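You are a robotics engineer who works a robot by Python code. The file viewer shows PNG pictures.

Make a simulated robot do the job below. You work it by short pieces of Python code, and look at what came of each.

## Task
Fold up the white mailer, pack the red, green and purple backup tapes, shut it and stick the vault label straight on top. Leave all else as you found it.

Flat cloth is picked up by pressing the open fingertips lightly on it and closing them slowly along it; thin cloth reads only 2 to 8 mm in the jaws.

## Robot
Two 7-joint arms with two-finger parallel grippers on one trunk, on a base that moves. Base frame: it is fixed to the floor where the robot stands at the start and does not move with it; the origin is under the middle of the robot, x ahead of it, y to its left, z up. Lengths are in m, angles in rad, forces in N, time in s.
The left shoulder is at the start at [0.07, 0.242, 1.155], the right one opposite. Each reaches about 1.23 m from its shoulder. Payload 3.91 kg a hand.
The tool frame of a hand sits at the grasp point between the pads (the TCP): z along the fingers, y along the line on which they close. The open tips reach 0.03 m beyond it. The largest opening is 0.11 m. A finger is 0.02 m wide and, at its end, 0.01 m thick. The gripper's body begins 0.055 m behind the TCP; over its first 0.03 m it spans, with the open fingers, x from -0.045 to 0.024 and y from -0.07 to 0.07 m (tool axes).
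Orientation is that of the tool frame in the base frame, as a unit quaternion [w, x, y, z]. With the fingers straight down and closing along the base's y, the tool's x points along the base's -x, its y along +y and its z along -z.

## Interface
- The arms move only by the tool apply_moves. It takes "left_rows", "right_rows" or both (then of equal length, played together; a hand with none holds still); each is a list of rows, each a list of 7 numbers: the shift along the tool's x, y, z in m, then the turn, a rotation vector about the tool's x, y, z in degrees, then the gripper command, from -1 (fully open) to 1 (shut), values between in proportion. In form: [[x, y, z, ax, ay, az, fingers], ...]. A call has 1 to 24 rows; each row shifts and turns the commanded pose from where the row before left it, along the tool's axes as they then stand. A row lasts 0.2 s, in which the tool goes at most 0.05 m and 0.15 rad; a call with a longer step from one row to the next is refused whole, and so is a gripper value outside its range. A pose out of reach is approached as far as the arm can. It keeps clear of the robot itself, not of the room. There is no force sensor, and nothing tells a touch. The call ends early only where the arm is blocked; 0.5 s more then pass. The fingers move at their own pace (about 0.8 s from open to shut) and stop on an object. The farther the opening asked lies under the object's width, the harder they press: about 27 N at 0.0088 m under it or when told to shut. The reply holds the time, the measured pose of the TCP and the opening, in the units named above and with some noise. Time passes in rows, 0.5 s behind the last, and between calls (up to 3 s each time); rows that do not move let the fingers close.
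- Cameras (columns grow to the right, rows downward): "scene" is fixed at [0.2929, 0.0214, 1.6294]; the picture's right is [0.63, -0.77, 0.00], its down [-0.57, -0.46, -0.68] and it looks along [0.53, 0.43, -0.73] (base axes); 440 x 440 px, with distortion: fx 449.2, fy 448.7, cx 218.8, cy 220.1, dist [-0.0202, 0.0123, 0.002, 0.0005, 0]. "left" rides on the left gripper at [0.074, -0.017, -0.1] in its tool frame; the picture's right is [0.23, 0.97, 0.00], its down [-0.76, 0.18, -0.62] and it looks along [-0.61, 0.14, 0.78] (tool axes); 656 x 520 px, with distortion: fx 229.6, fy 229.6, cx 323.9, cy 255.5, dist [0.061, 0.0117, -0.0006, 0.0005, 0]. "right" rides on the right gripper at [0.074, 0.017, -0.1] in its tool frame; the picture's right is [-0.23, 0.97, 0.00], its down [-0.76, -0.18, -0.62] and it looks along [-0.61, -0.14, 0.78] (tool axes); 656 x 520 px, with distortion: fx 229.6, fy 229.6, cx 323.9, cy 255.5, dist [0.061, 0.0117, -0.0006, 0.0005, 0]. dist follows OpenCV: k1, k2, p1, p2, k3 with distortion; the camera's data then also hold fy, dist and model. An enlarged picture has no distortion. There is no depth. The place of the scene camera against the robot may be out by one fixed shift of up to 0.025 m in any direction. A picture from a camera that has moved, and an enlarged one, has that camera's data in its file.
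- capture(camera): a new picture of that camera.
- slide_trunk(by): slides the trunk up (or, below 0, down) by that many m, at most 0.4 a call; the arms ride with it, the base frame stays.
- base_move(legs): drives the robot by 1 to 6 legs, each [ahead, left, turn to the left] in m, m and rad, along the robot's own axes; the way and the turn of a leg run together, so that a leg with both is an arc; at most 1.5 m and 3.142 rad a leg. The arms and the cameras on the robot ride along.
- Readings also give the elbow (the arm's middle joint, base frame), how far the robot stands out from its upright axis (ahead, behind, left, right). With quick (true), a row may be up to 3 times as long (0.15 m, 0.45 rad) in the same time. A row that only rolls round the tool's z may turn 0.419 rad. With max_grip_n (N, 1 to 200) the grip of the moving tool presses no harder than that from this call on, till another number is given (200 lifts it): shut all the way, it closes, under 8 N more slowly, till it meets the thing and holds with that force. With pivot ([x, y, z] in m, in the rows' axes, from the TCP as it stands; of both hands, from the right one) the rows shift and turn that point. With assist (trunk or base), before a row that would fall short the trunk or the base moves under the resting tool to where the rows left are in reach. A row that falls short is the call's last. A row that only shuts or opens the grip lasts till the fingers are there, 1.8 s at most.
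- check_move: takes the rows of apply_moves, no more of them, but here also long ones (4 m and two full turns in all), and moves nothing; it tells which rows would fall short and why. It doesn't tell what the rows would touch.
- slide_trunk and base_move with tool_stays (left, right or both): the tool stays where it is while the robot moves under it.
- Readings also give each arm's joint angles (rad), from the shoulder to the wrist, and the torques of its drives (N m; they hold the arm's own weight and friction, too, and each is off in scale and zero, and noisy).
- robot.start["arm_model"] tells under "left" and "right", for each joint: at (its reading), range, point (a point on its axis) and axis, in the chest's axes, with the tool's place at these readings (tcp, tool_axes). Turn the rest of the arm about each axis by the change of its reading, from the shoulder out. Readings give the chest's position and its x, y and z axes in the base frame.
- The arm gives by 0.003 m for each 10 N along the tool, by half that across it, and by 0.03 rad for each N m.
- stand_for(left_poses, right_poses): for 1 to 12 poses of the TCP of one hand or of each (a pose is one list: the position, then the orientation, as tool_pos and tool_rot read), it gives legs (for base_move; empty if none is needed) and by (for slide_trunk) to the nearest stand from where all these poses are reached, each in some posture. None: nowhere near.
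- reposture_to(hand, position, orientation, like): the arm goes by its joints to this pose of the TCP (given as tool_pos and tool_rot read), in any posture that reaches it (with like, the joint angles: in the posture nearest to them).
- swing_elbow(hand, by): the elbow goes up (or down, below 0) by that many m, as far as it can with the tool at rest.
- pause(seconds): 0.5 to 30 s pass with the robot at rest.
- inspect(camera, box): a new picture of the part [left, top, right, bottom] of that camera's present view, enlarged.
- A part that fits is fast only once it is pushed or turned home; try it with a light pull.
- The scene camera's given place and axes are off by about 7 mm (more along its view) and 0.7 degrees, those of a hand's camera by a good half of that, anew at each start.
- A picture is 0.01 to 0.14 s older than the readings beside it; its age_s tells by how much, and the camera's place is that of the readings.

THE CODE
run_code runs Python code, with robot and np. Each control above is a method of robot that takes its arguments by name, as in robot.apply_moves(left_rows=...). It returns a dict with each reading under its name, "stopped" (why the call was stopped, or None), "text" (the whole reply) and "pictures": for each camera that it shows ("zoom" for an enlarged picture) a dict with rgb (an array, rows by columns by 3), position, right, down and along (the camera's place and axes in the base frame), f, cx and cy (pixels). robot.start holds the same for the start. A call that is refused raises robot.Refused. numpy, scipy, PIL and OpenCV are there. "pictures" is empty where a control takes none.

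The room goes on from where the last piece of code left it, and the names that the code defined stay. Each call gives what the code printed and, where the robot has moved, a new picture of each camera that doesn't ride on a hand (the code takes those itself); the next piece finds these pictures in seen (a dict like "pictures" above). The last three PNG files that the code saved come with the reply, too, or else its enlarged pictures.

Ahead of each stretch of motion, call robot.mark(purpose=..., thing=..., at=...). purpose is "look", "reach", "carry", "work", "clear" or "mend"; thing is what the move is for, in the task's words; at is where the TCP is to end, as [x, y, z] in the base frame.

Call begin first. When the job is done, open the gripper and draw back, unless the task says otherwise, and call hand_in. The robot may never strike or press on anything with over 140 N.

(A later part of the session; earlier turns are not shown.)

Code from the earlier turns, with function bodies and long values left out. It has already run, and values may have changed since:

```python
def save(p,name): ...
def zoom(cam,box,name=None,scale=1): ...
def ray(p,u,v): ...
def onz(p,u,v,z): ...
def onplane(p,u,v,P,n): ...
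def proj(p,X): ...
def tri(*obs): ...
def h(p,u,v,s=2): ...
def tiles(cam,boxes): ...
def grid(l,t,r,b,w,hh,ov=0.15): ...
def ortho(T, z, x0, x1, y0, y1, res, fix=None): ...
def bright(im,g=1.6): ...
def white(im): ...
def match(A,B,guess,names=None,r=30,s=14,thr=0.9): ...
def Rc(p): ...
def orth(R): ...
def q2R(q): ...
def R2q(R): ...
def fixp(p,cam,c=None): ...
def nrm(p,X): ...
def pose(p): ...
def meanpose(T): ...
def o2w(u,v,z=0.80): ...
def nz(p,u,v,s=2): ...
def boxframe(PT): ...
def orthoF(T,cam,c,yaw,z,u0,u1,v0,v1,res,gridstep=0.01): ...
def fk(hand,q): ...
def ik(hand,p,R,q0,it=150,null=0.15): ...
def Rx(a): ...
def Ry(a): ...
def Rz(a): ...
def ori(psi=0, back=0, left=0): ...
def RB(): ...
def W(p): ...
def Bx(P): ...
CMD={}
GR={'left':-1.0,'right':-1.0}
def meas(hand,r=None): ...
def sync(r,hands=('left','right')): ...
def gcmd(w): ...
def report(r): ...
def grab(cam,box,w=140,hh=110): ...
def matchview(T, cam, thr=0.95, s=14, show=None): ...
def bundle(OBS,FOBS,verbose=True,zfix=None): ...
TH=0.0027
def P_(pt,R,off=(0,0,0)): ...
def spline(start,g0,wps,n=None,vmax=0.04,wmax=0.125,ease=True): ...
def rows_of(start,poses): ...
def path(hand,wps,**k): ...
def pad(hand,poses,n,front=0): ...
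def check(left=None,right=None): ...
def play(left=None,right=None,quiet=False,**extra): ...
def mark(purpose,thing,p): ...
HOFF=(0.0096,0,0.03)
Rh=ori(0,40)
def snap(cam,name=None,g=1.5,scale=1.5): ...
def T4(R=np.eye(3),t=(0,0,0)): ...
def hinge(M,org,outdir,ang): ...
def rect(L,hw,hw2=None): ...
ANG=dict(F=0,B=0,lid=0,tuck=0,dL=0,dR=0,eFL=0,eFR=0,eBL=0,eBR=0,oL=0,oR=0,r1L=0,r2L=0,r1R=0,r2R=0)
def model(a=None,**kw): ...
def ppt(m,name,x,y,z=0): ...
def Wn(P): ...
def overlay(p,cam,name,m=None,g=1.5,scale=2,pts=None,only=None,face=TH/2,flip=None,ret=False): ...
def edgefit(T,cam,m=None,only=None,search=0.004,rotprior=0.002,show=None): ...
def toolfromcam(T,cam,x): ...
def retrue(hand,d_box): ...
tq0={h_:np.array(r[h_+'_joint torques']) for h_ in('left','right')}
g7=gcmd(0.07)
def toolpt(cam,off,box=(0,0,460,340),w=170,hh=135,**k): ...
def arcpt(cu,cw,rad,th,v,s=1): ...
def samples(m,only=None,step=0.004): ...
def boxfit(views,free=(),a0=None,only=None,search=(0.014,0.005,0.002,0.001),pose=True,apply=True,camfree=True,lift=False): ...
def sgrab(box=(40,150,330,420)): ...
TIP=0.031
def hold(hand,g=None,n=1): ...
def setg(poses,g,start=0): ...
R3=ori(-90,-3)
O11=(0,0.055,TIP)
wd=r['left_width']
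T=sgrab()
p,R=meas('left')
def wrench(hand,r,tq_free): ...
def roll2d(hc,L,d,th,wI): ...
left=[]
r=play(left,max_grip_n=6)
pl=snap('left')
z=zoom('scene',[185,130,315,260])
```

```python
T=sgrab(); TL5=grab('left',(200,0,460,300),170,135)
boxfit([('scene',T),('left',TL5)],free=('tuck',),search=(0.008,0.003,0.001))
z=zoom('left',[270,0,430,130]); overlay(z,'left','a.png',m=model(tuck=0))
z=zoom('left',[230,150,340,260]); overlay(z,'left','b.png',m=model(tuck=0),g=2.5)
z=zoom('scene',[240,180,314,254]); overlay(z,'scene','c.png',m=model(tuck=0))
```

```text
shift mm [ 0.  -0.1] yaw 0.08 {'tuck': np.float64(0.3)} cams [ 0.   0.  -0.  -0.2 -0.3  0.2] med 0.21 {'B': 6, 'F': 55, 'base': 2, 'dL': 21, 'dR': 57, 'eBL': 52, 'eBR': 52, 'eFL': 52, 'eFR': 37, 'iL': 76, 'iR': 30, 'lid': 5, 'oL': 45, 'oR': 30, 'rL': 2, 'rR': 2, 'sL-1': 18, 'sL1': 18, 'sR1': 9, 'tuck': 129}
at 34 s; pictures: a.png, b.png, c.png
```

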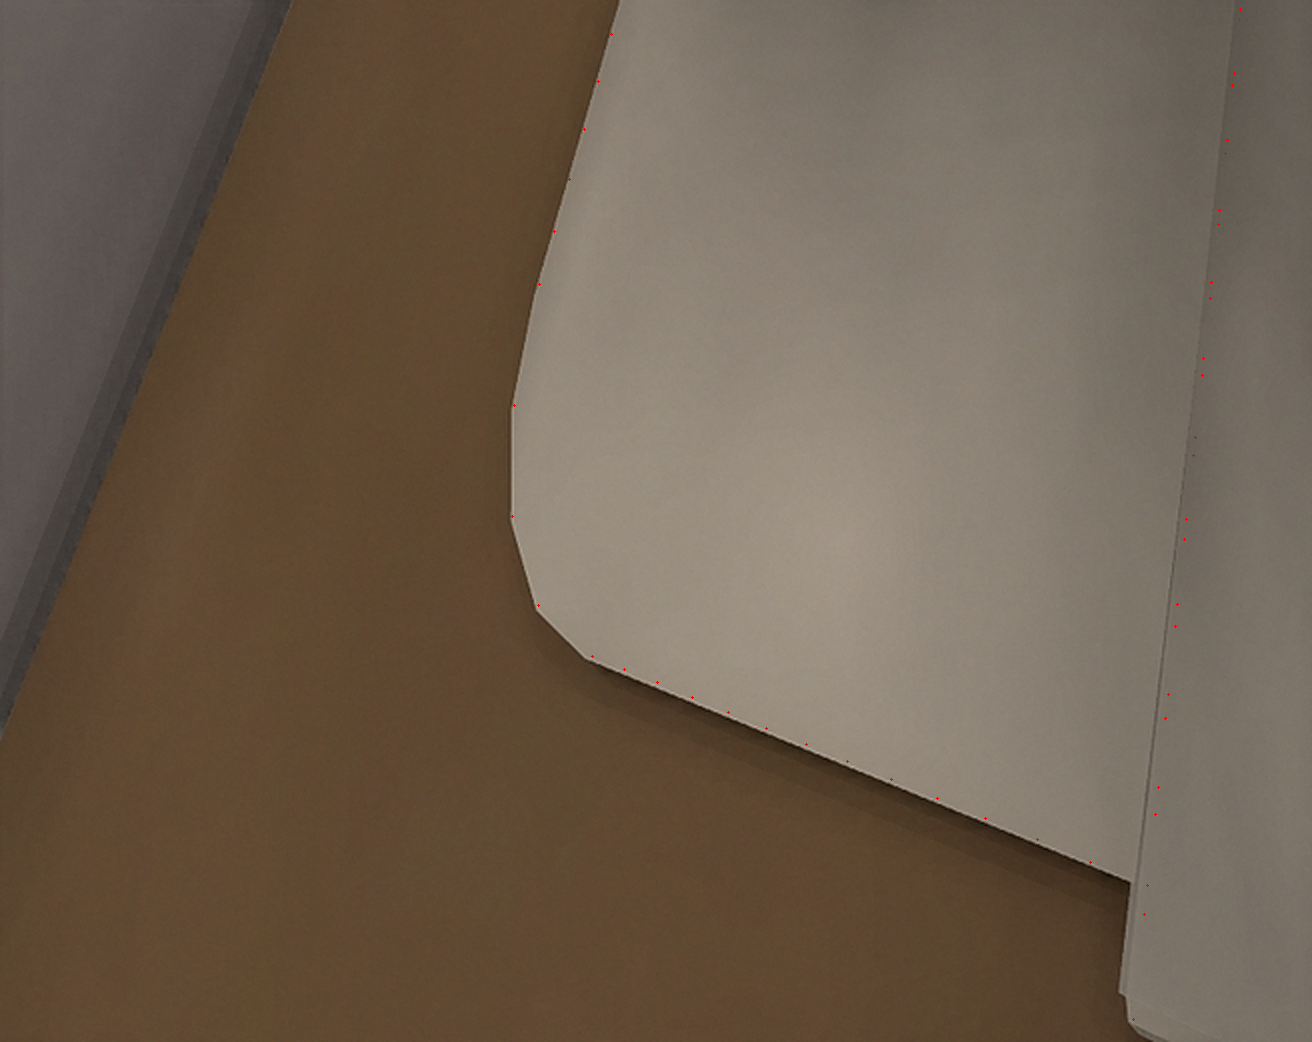

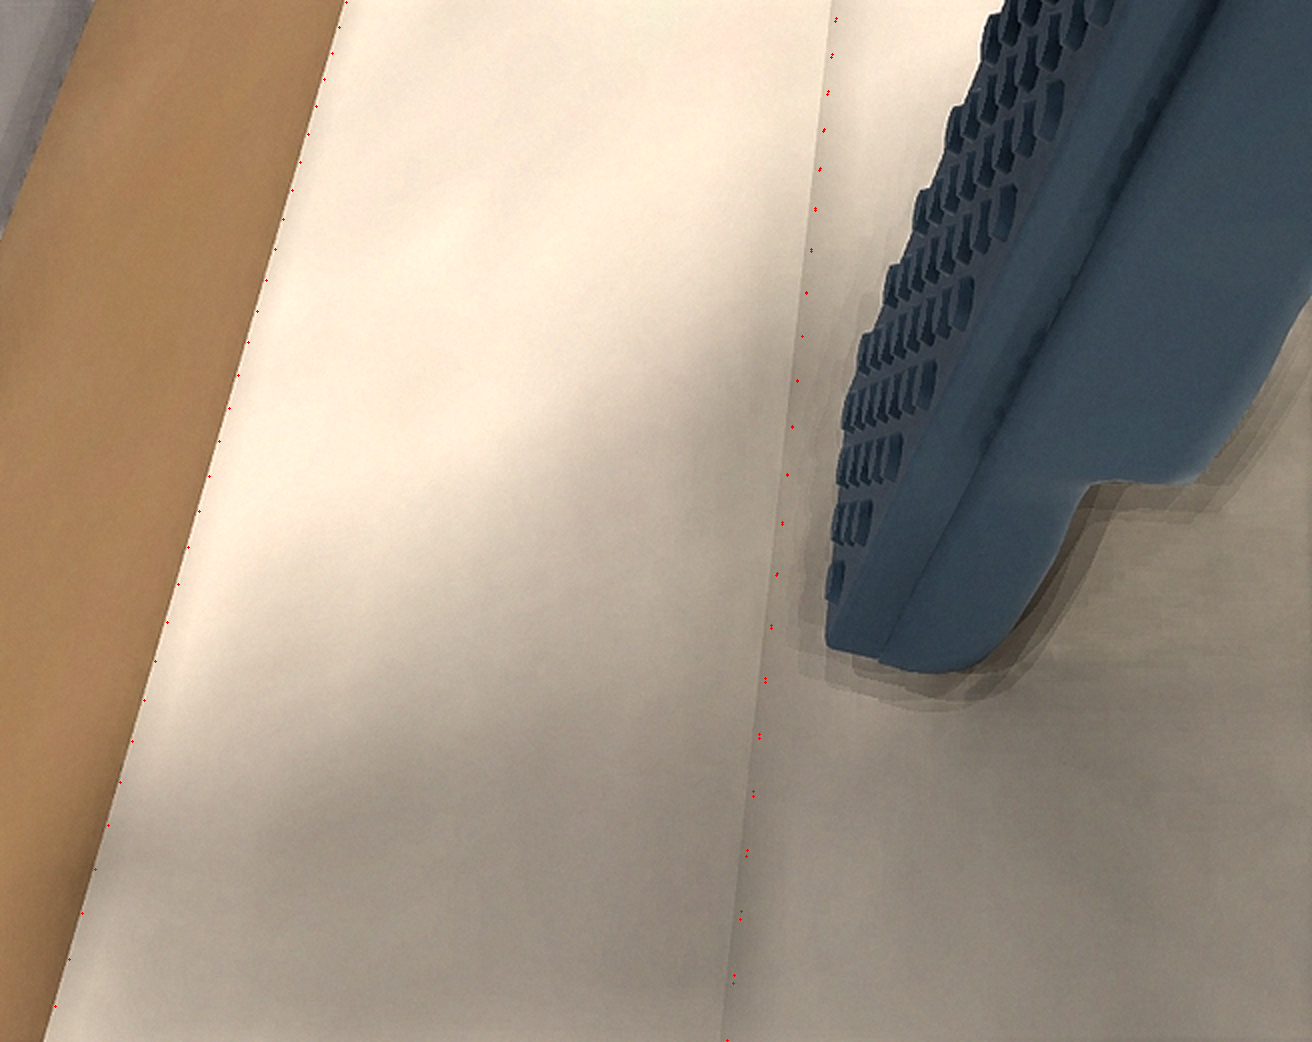

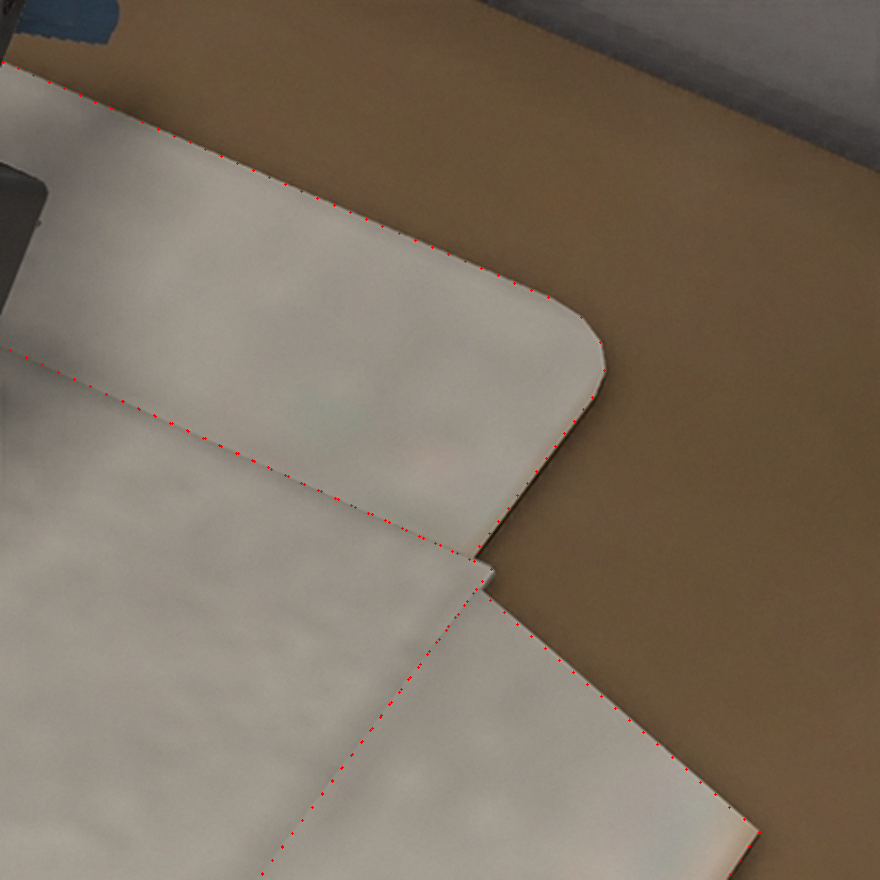

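```python
ANG.update(tuck=0)
R3=ori(-90,-4); O8=(0,0.045,TIP); g9=gcmd(0.09)
left=setg(path('left',[(*P_((0.385,0.02,0.04),ori(-90,15),O8),g9),(*P_((0.401,0.02,0.012),ori(-90,-3),O8),g9),(*P_((0.400,0.02,-0.002),R3,O8),g9)],vmax=0.025),g9)
left=left+[(left[-1][0],left[-1][1],g9),(left[-1][0],left[-1][1],gcmd(0.035))]
mark('mend','white mailer (back wall and lid)',left[-1][0])
r=play(left,max_grip_n=4); print('force',wrench('left',r,tq0['left']),r['clock'])
wd=r['left_width']; Z0=zoom('left',[350,190,460,300]); overlay(Z0,'left','a.png',only=[])
p,R=meas('left'); print('by reading',Bx(p+R@np.array((0,wd/2,TIP))),Bx(p+R@np.array((0,-wd/2,TIP))))
r=robot.pause(seconds=1.0); report(r); print('force',wrench('left',r,tq0['left']),r['clock'])
```

```text
left box [0.3592 0.0218 0.0329] err mm [1.9 1.8 0.8] rot [ 0.  -0.6  0. ] w 0.0725 q [ 1.15  0.26 -1.35  1.02  1.21 -1.48 -0.8 ] elb [-0.02  0.34  0.31]
right box [-0.0197 -0.0571  0.0334] err mm [0.  2.2 6. ] rot [ 0.1 -0.2 -0.2] w 0.0703 q [ 1.17  0.62 -1.94  2.22  0.23 -1.49  1.86] elb [-0.12 -0.53  0.33]
force [ 6.4 -0.   3.9] 41.2
by reading [ 0.3935  0.0218 -0.0002] [0.3212 0.0218 0.0041]
left box [0.3592 0.0218 0.0329] err mm [1.9 1.8 0.8] rot [ 0.  -0.6  0.1] w 0.0725 q [ 1.15  0.26 -1.35  1.02  1.21 -1.48 -0.8 ] elb [-0.02  0.34  0.31]
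right box [-0.0197 -0.0571  0.0334] err mm [0.  2.2 6. ] rot [ 0.1 -0.2 -0.2] w 0.0703 q [ 1.17  0.62 -1.94  2.22  0.23 -1.49  1.86] elb [-0.12 -0.53  0.33]
force [ 6.5 -0.2  3.8] 44.1
at 44 s; pictures: scene, a.png
```

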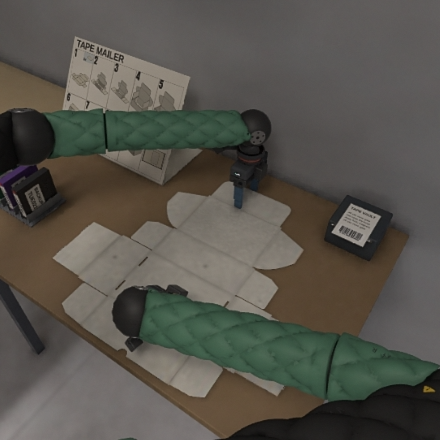

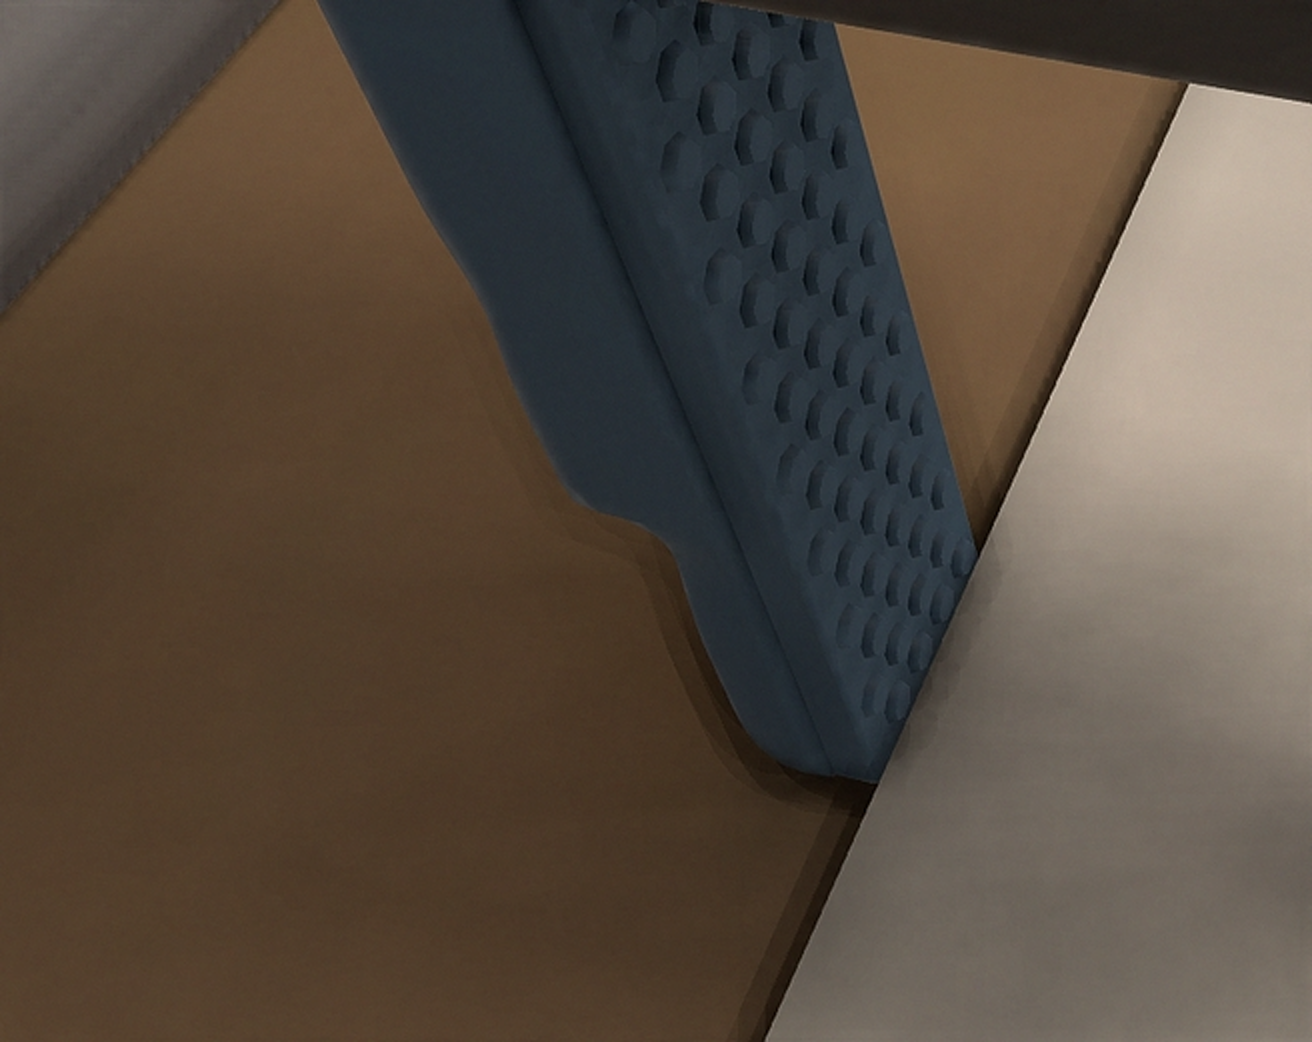

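```python
OC=np.array((0,wd/2,TIP-0.0012)); pc0=Bx(CMD['left'][0]+CMD['left'][1]@OC); print(pc0); gl=GR['left']
def bigarc(th,rad=None,lean=None):
    rad=pc0[0]-0.0762 if rad is None else rad
    return (*P_(arcpt(0.0762,0.0012,rad,th,pc0[1]),ori(-90,-4+0.5*th if lean is None else lean),OC),gl)
left=[bigarc(t) for t in(0.3,1.5,4)]
mark('work','white mailer (back wall and lid)',bigarc(50)[0])
r=play(left); print('force',wrench('left',r,tq0['left']),r['clock'])
Z1=zoom('left',[350,190,460,300]); overlay(Z1,'left','a.png',only=[])
z=zoom('scene',[165,140,315,290]); overlay(z,'scene','b.png',m=model(B=4))
pl=snap('left'); overlay(pl,'left','c.png',m=model(B=4))
```

```text
[ 0.3914  0.02   -0.0002]
left box [0.3569 0.0237 0.0535] err mm [ 1.5  3.7 -0.7] rot [ 0.2 -0.6  0.1] w 0.073 q [ 1.17  0.29 -1.36  1.09  1.2  -1.48 -0.76] elb [-0.02  0.36  0.32]
right box [-0.0199 -0.057   0.0335] err mm [-0.2  2.3  6.1] rot [ 0.1  0.1 -0.1] w 0.0703 q [ 1.17  0.62 -1.94  2.22  0.23 -1.49  1.85] elb [-0.12 -0.53  0.33]
force [7.7 0.3 1. ] 45.8
at 49 s; pictures: scene, a.png, b.png, c.png
```

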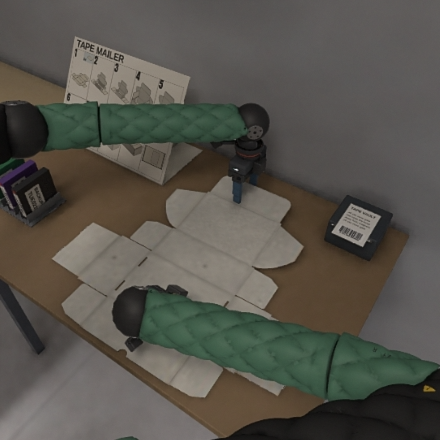

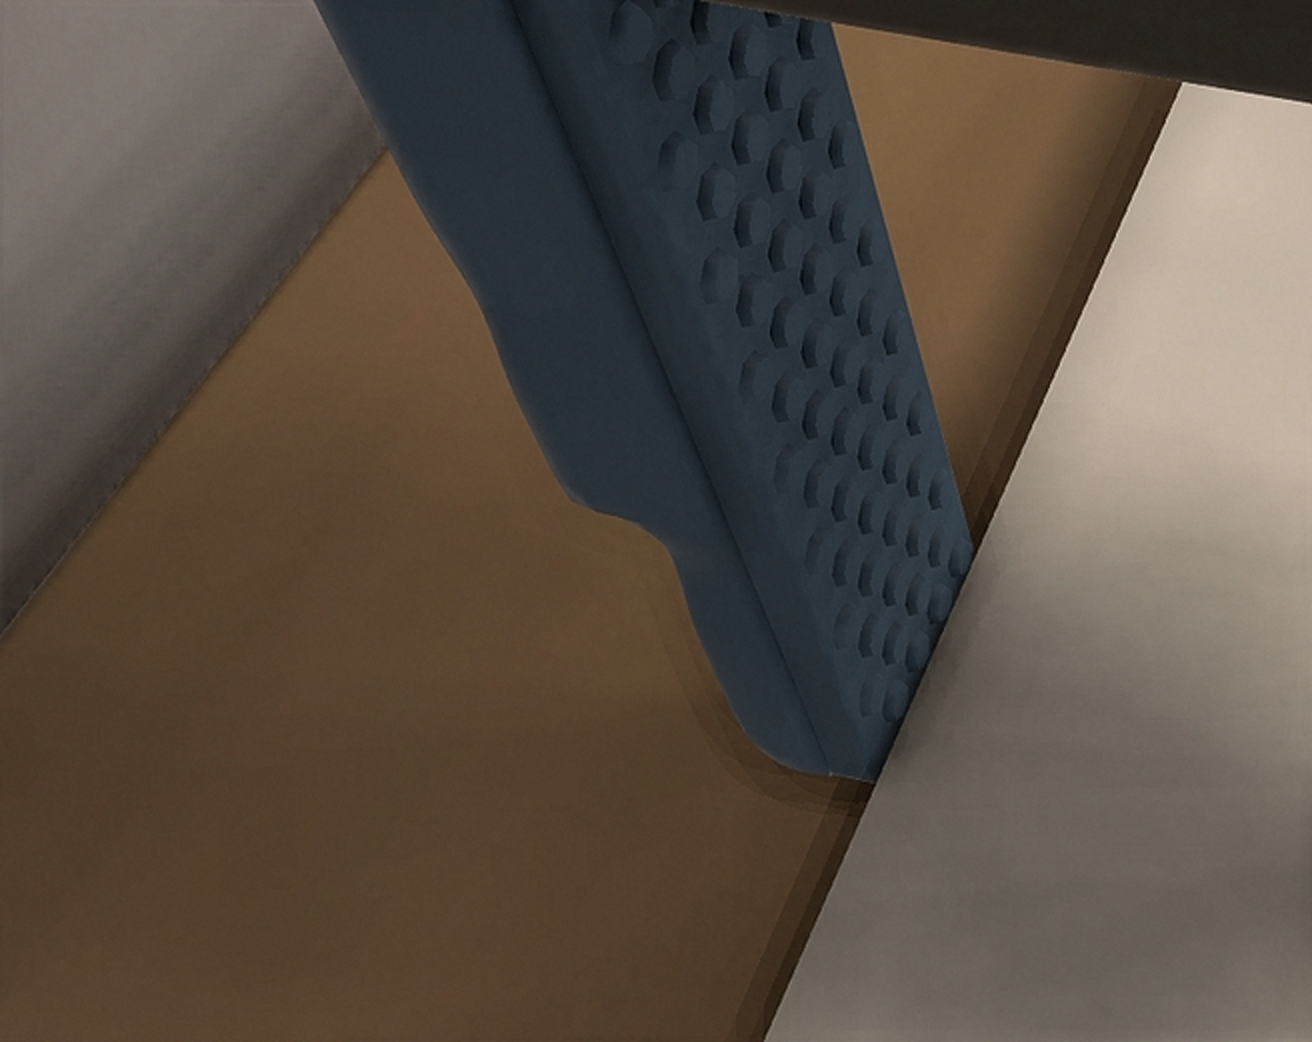

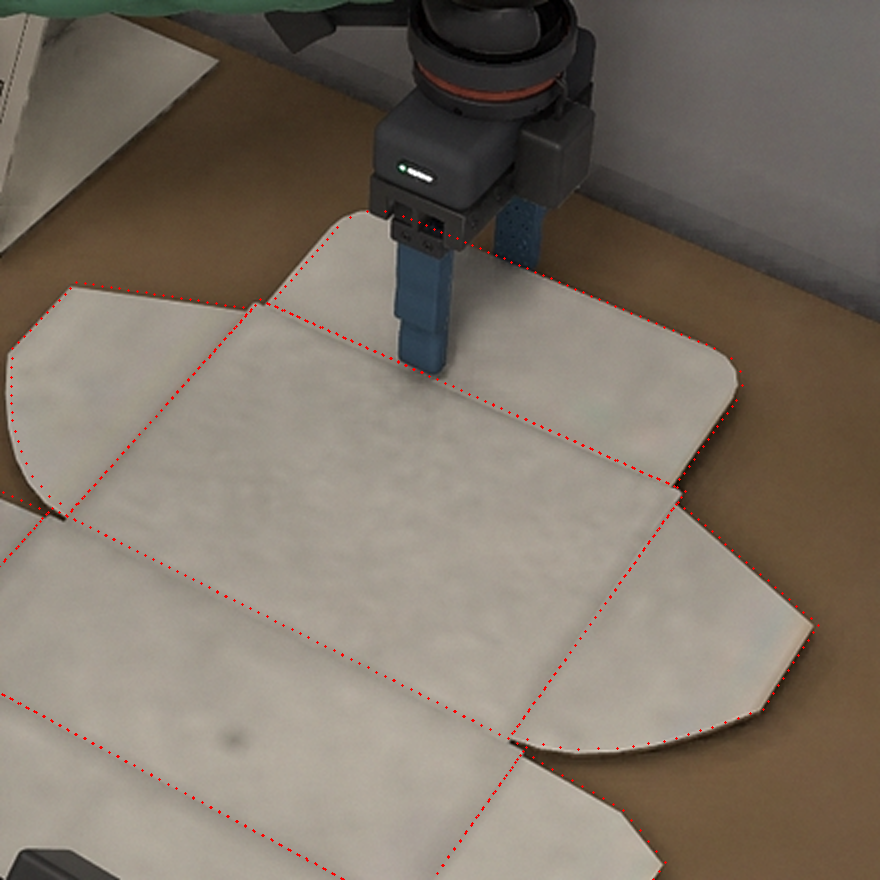

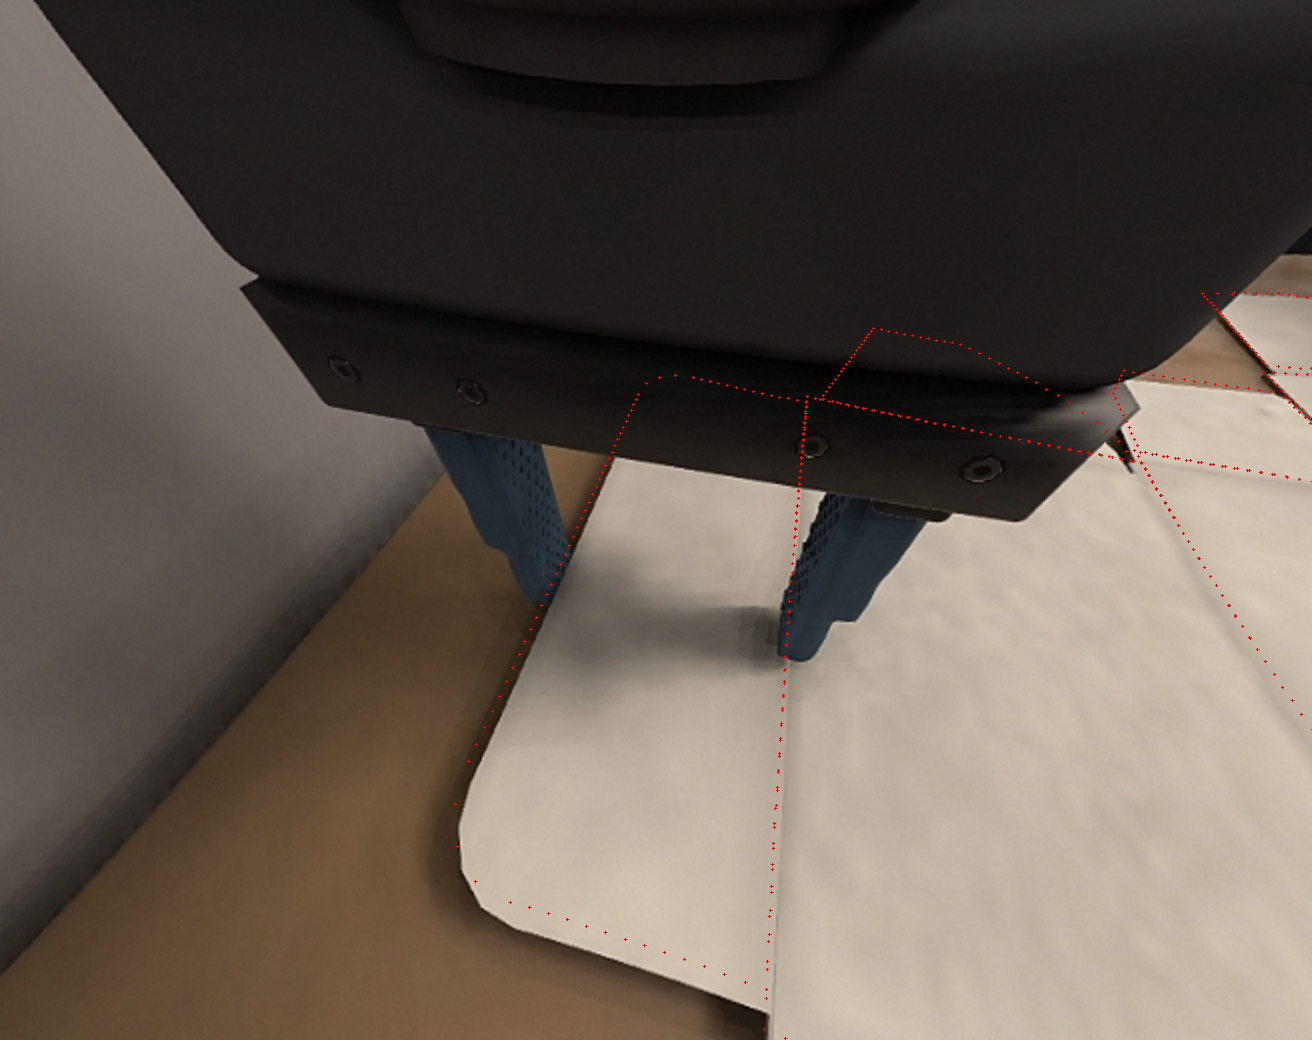

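```python
left=[bigarc(t,rad=0.3152-0.00006*t) for t in(6,10,15,21,26,29)]
r=play(left); print('force',wrench('left',r,tq0['left']),r['clock'])
Z1=zoom('left',[350,190,460,300]); overlay(Z1,'left','a.png',only=[])
z=zoom('scene',[135,90,335,290]); overlay(z,'scene','b.png',m=model(B=29))
pl=snap('left'); overlay(pl,'left','c.png',m=model(B=29))
```

```text
left box [0.3081 0.022  0.1748] err mm [-1.2  2.  -1.1] rot [ 0.2 -0.2  0.2] w 0.0563 q [ 1.24  0.44 -1.35  1.48  1.1  -1.52 -0.53] elb [-0.02  0.43  0.36]
right box [-0.0197 -0.057   0.0334] err mm [0.1 2.3 6. ] rot [ 0.  -0.  -0.2] w 0.0703 q [ 1.17  0.62 -1.94  2.22  0.23 -1.49  1.85] elb [-0.12 -0.53  0.33]
force [-1.2 -0.2  1.6] 52.8
at 54 s; pictures: scene, a.png, b.png, c.png
```

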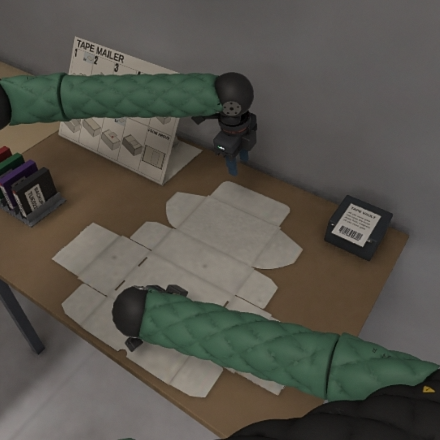

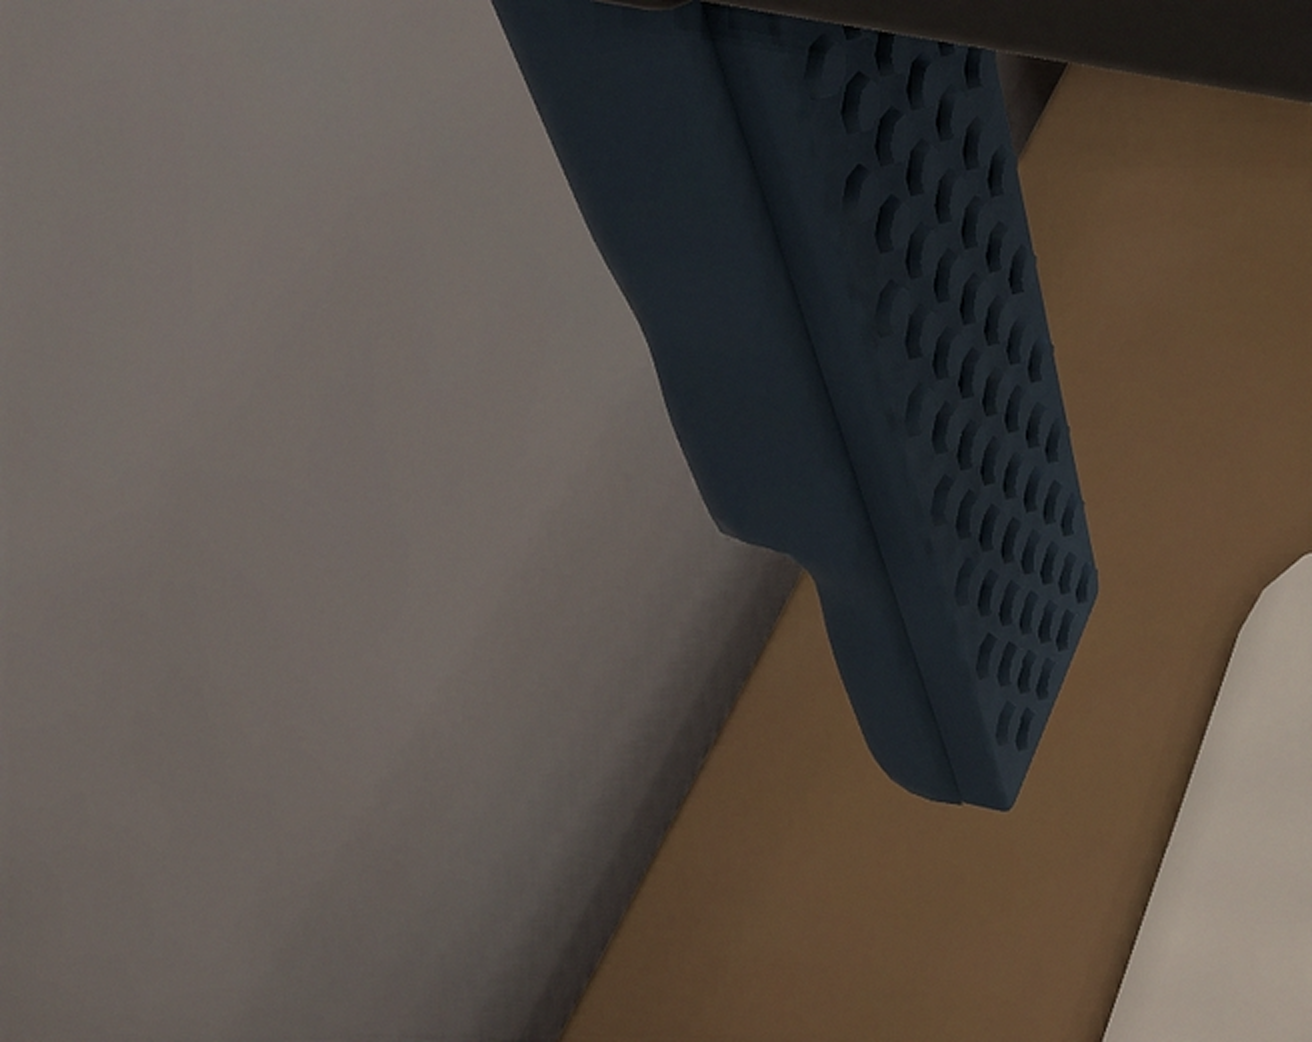

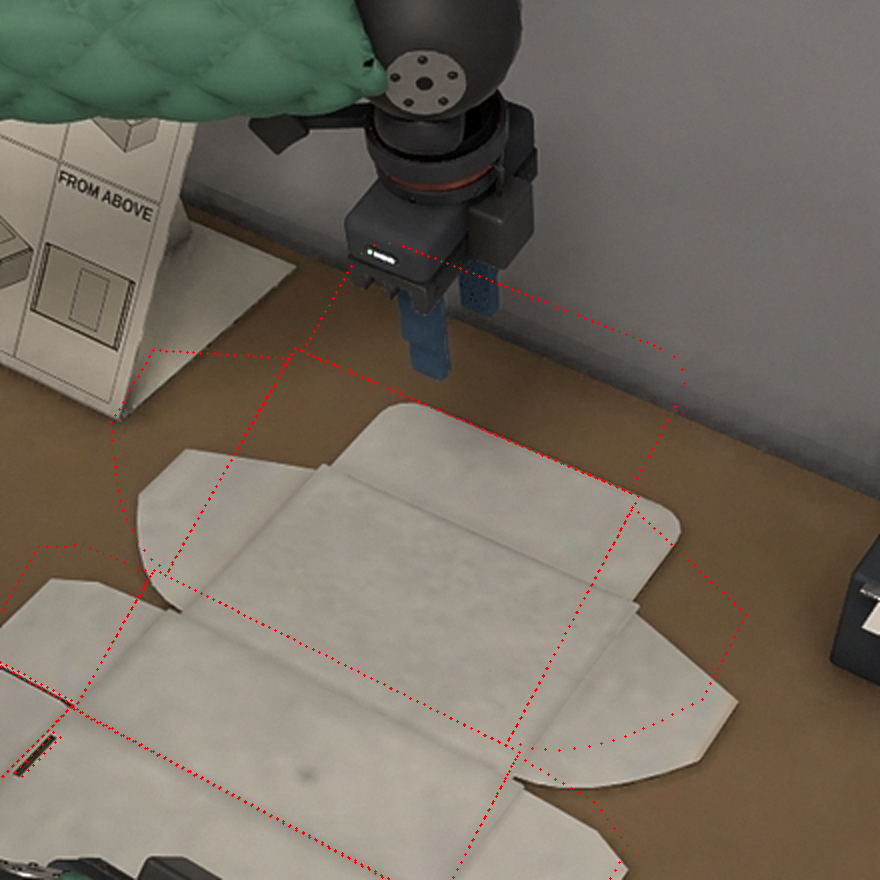

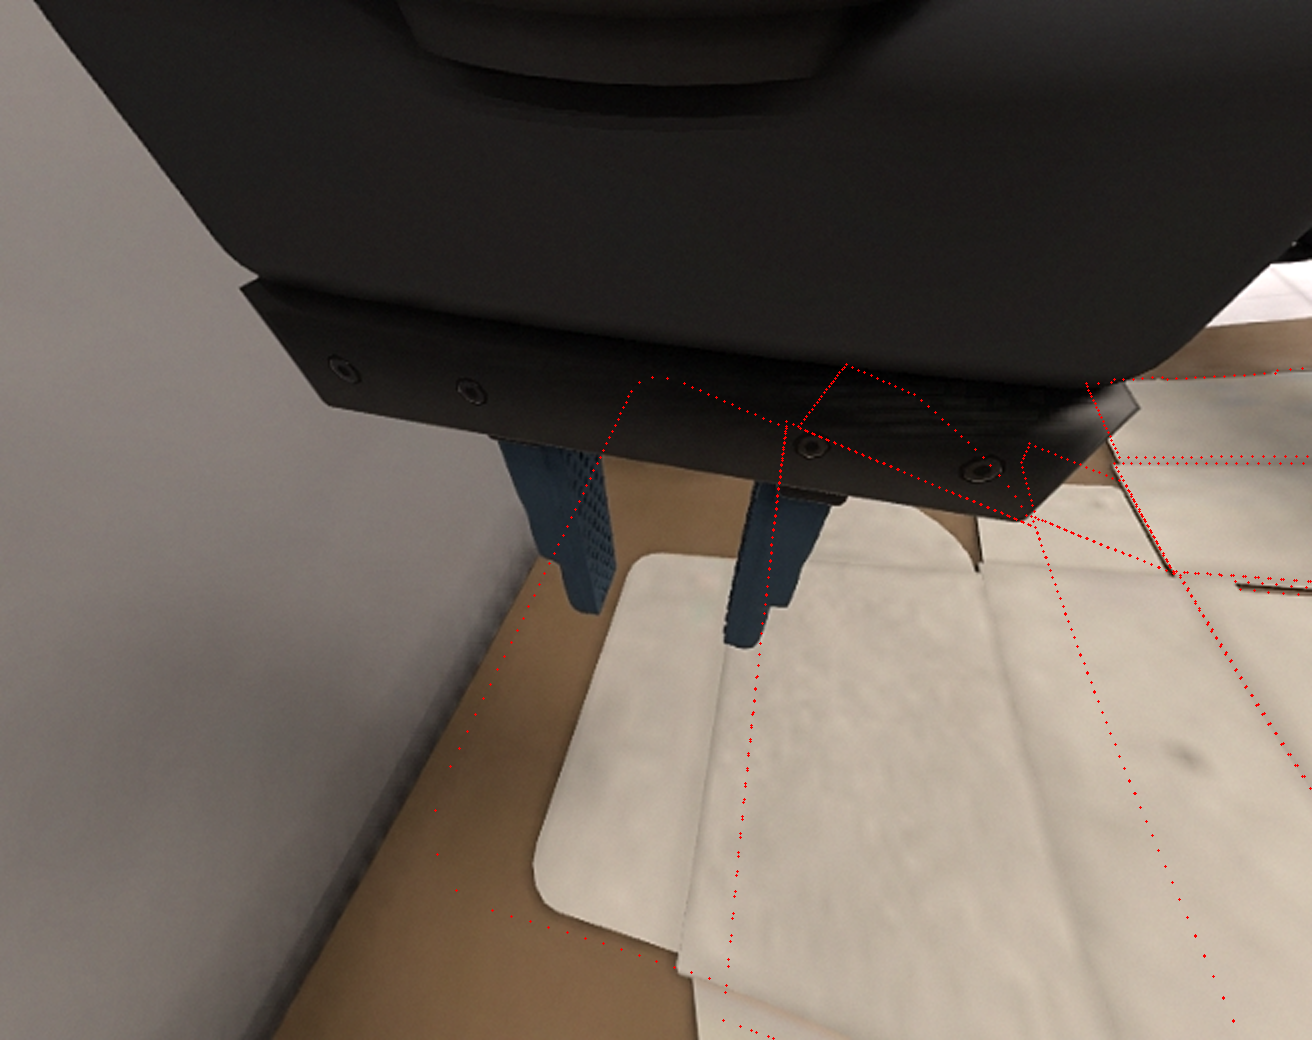

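```python
T=sgrab(); boxfit([('scene',T)],free=('tuck','lid','B'),search=(0.005,0.002,0.001)); ANG.update(tuck=0,lid=0,B=0)
Rh2=ori(0,35); g5=gcmd(0.05); O5=np.array((0,0.025,TIP)); R3=ori(-90,-5)
right=path('right',[(*P_((0.0,-0.057,0.018),Rh,HOFF),g7),(*P_((0.225,-0.022,0.022),Rh2,HOFF),g7),(*P_((0.235,-0.02,TH-0.0095),Rh2,HOFF),g7)],vmax=0.035)
left=setg(spline(CMD['left'],g5,[(*P_((0.400,0.02,0.03),ori(-90,-3),O5),g5),(*P_((0.402,0.02,0.002),R3,O5),g5)],n=len(right)),g5)
left+=[(*P_((u,0.02,-0.0022),R3,O5),g5) for u in(0.399,0.3935,0.388)]
check(left,right)
mark('mend','white mailer (tuck flap)',left[-1][0])
r=play(left,right,max_grip_n=200); print('force',wrench('left',r,tq0['left']),r['clock'])
wd=r['left_width']; p,R=meas('left'); print('by reading',Bx(p+R@np.array((0,wd/2,TIP))),Bx(p+R@np.array((0,-wd/2,TIP))))
Z0=zoom('left',[320,180,430,290]); overlay(Z0,'left','a.png',only=[])
z=zoom('scene',[165,130,315,280]); overlay(z,'scene','b.png')
```

```text
shift mm [-0.7  0.2] yaw 0.44 {'tuck': np.float64(-0.2), 'lid': np.float64(-0.2), 'B': np.float64(0.3)} cams [ 0. -0. -0.] med 0.21 {'B': 6, 'F': 55, 'base': 2, 'dL': 57, 'dR': 57, 'eBL': 52, 'eBR': 52, 'eFL': 52, 'eFR': 37, 'iL': 76, 'iR': 31, 'lid': 6, 'oL': 45, 'oR': 29, 'rL': 2, 'rR': 2, 'sL-1': 18, 'sL1': 18, 'sR1': 9, 'tuck': 85}
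every row is in reach
left box [0.3701 0.0216 0.0331] err mm [4.3 1.6 2.2] rot [ 0.2 -1.4  0.1] w 0.0539 q [ 1.16  0.25 -1.35  0.98  1.22 -1.48 -0.82] elb [-0.01  0.34  0.31]
right box [ 0.2236 -0.0199  0.033 ] err mm [-2.   0.1  9.7] rot [-0.  -0.2 -0.4] w 0.0703 q [ 1.29  0.47 -1.83  1.72  0.58 -1.15  1.56] elb [-0.06 -0.46  0.37]
force [19.  -0.4  4.6] 56.9
by reading [0.395  0.0217 0.0005] [0.3412 0.0217 0.0038]
at 57 s; pictures: scene, a.png, b.png
```

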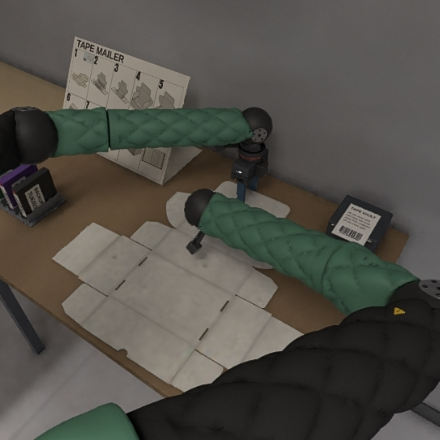

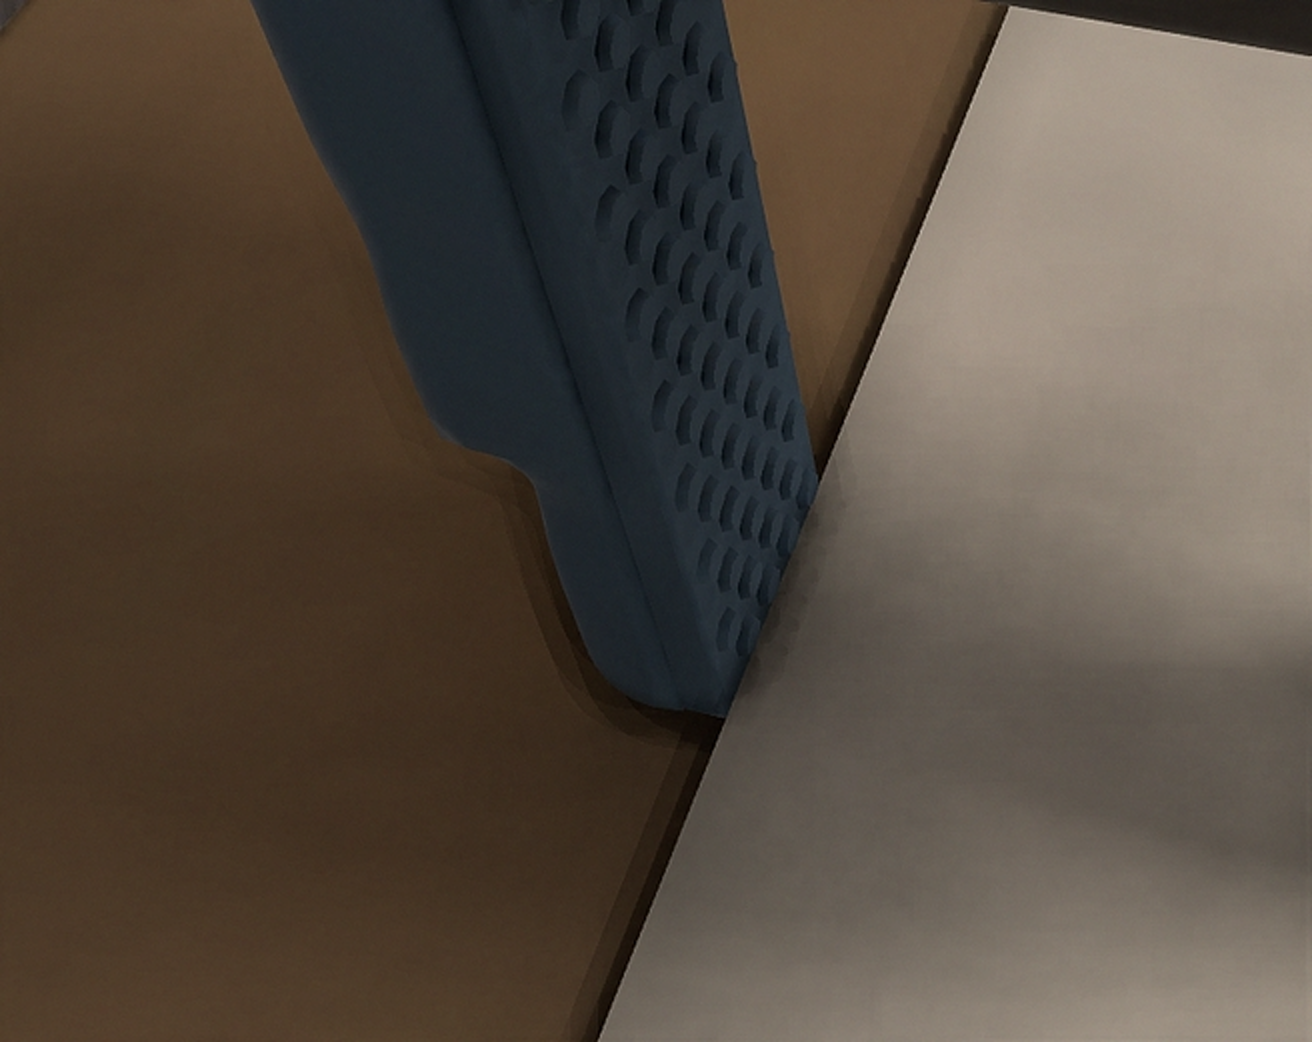

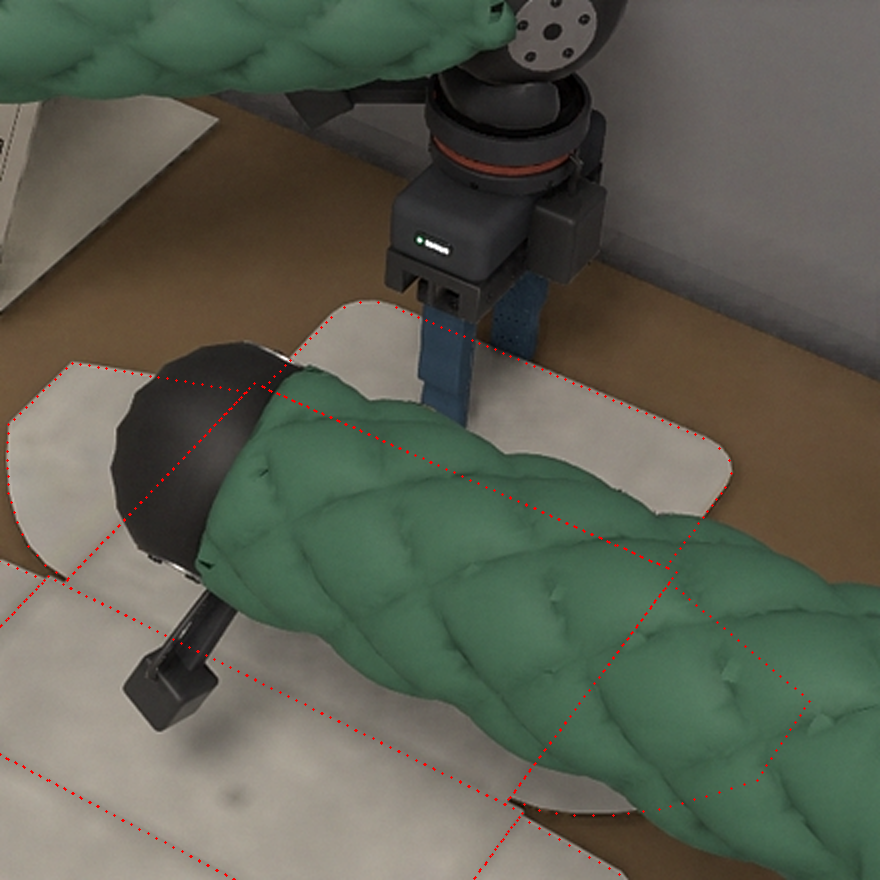

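```python
OC=np.array((0,0.025,TIP-0.0008))
def tuckarc(th,rad=0.0742,lean=-5): return (*P_(arcpt(0.3141,0.0010,rad,th,0.02),ori(-90,lean),OC),g5)
left=[tuckarc(t) for t in(0,3,7,12,17,22,25)]
mark('work','white mailer (tuck flap)',tuckarc(70)[0])
r=play(left); print('force',wrench('left',r,tq0['left']),r['clock'])
Z1=zoom('left',[320,180,430,290]); overlay(Z1,'left','a.png',only=[])
pl=snap('left'); overlay(pl,'left','c.png',m=model(tuck=25))
```

```text
left box [0.3604 0.0237 0.0675] err mm [1.4 3.7 2.9] rot [ 0.  -1.6  0.2] w 0.053 q [ 1.18  0.28 -1.35  1.06  1.23 -1.52 -0.77] elb [-0.01  0.35  0.33]
right box [ 0.224  -0.0193  0.0331] err mm [-1.6  0.7  9.8] rot [-0.1 -0.2 -0.2] w 0.0701 q [ 1.29  0.47 -1.83  1.72  0.58 -1.14  1.55] elb [-0.06 -0.46  0.37]
force [16.8  0.7  4.1] 58.6
at 59 s; pictures: scene, a.png, c.png
```

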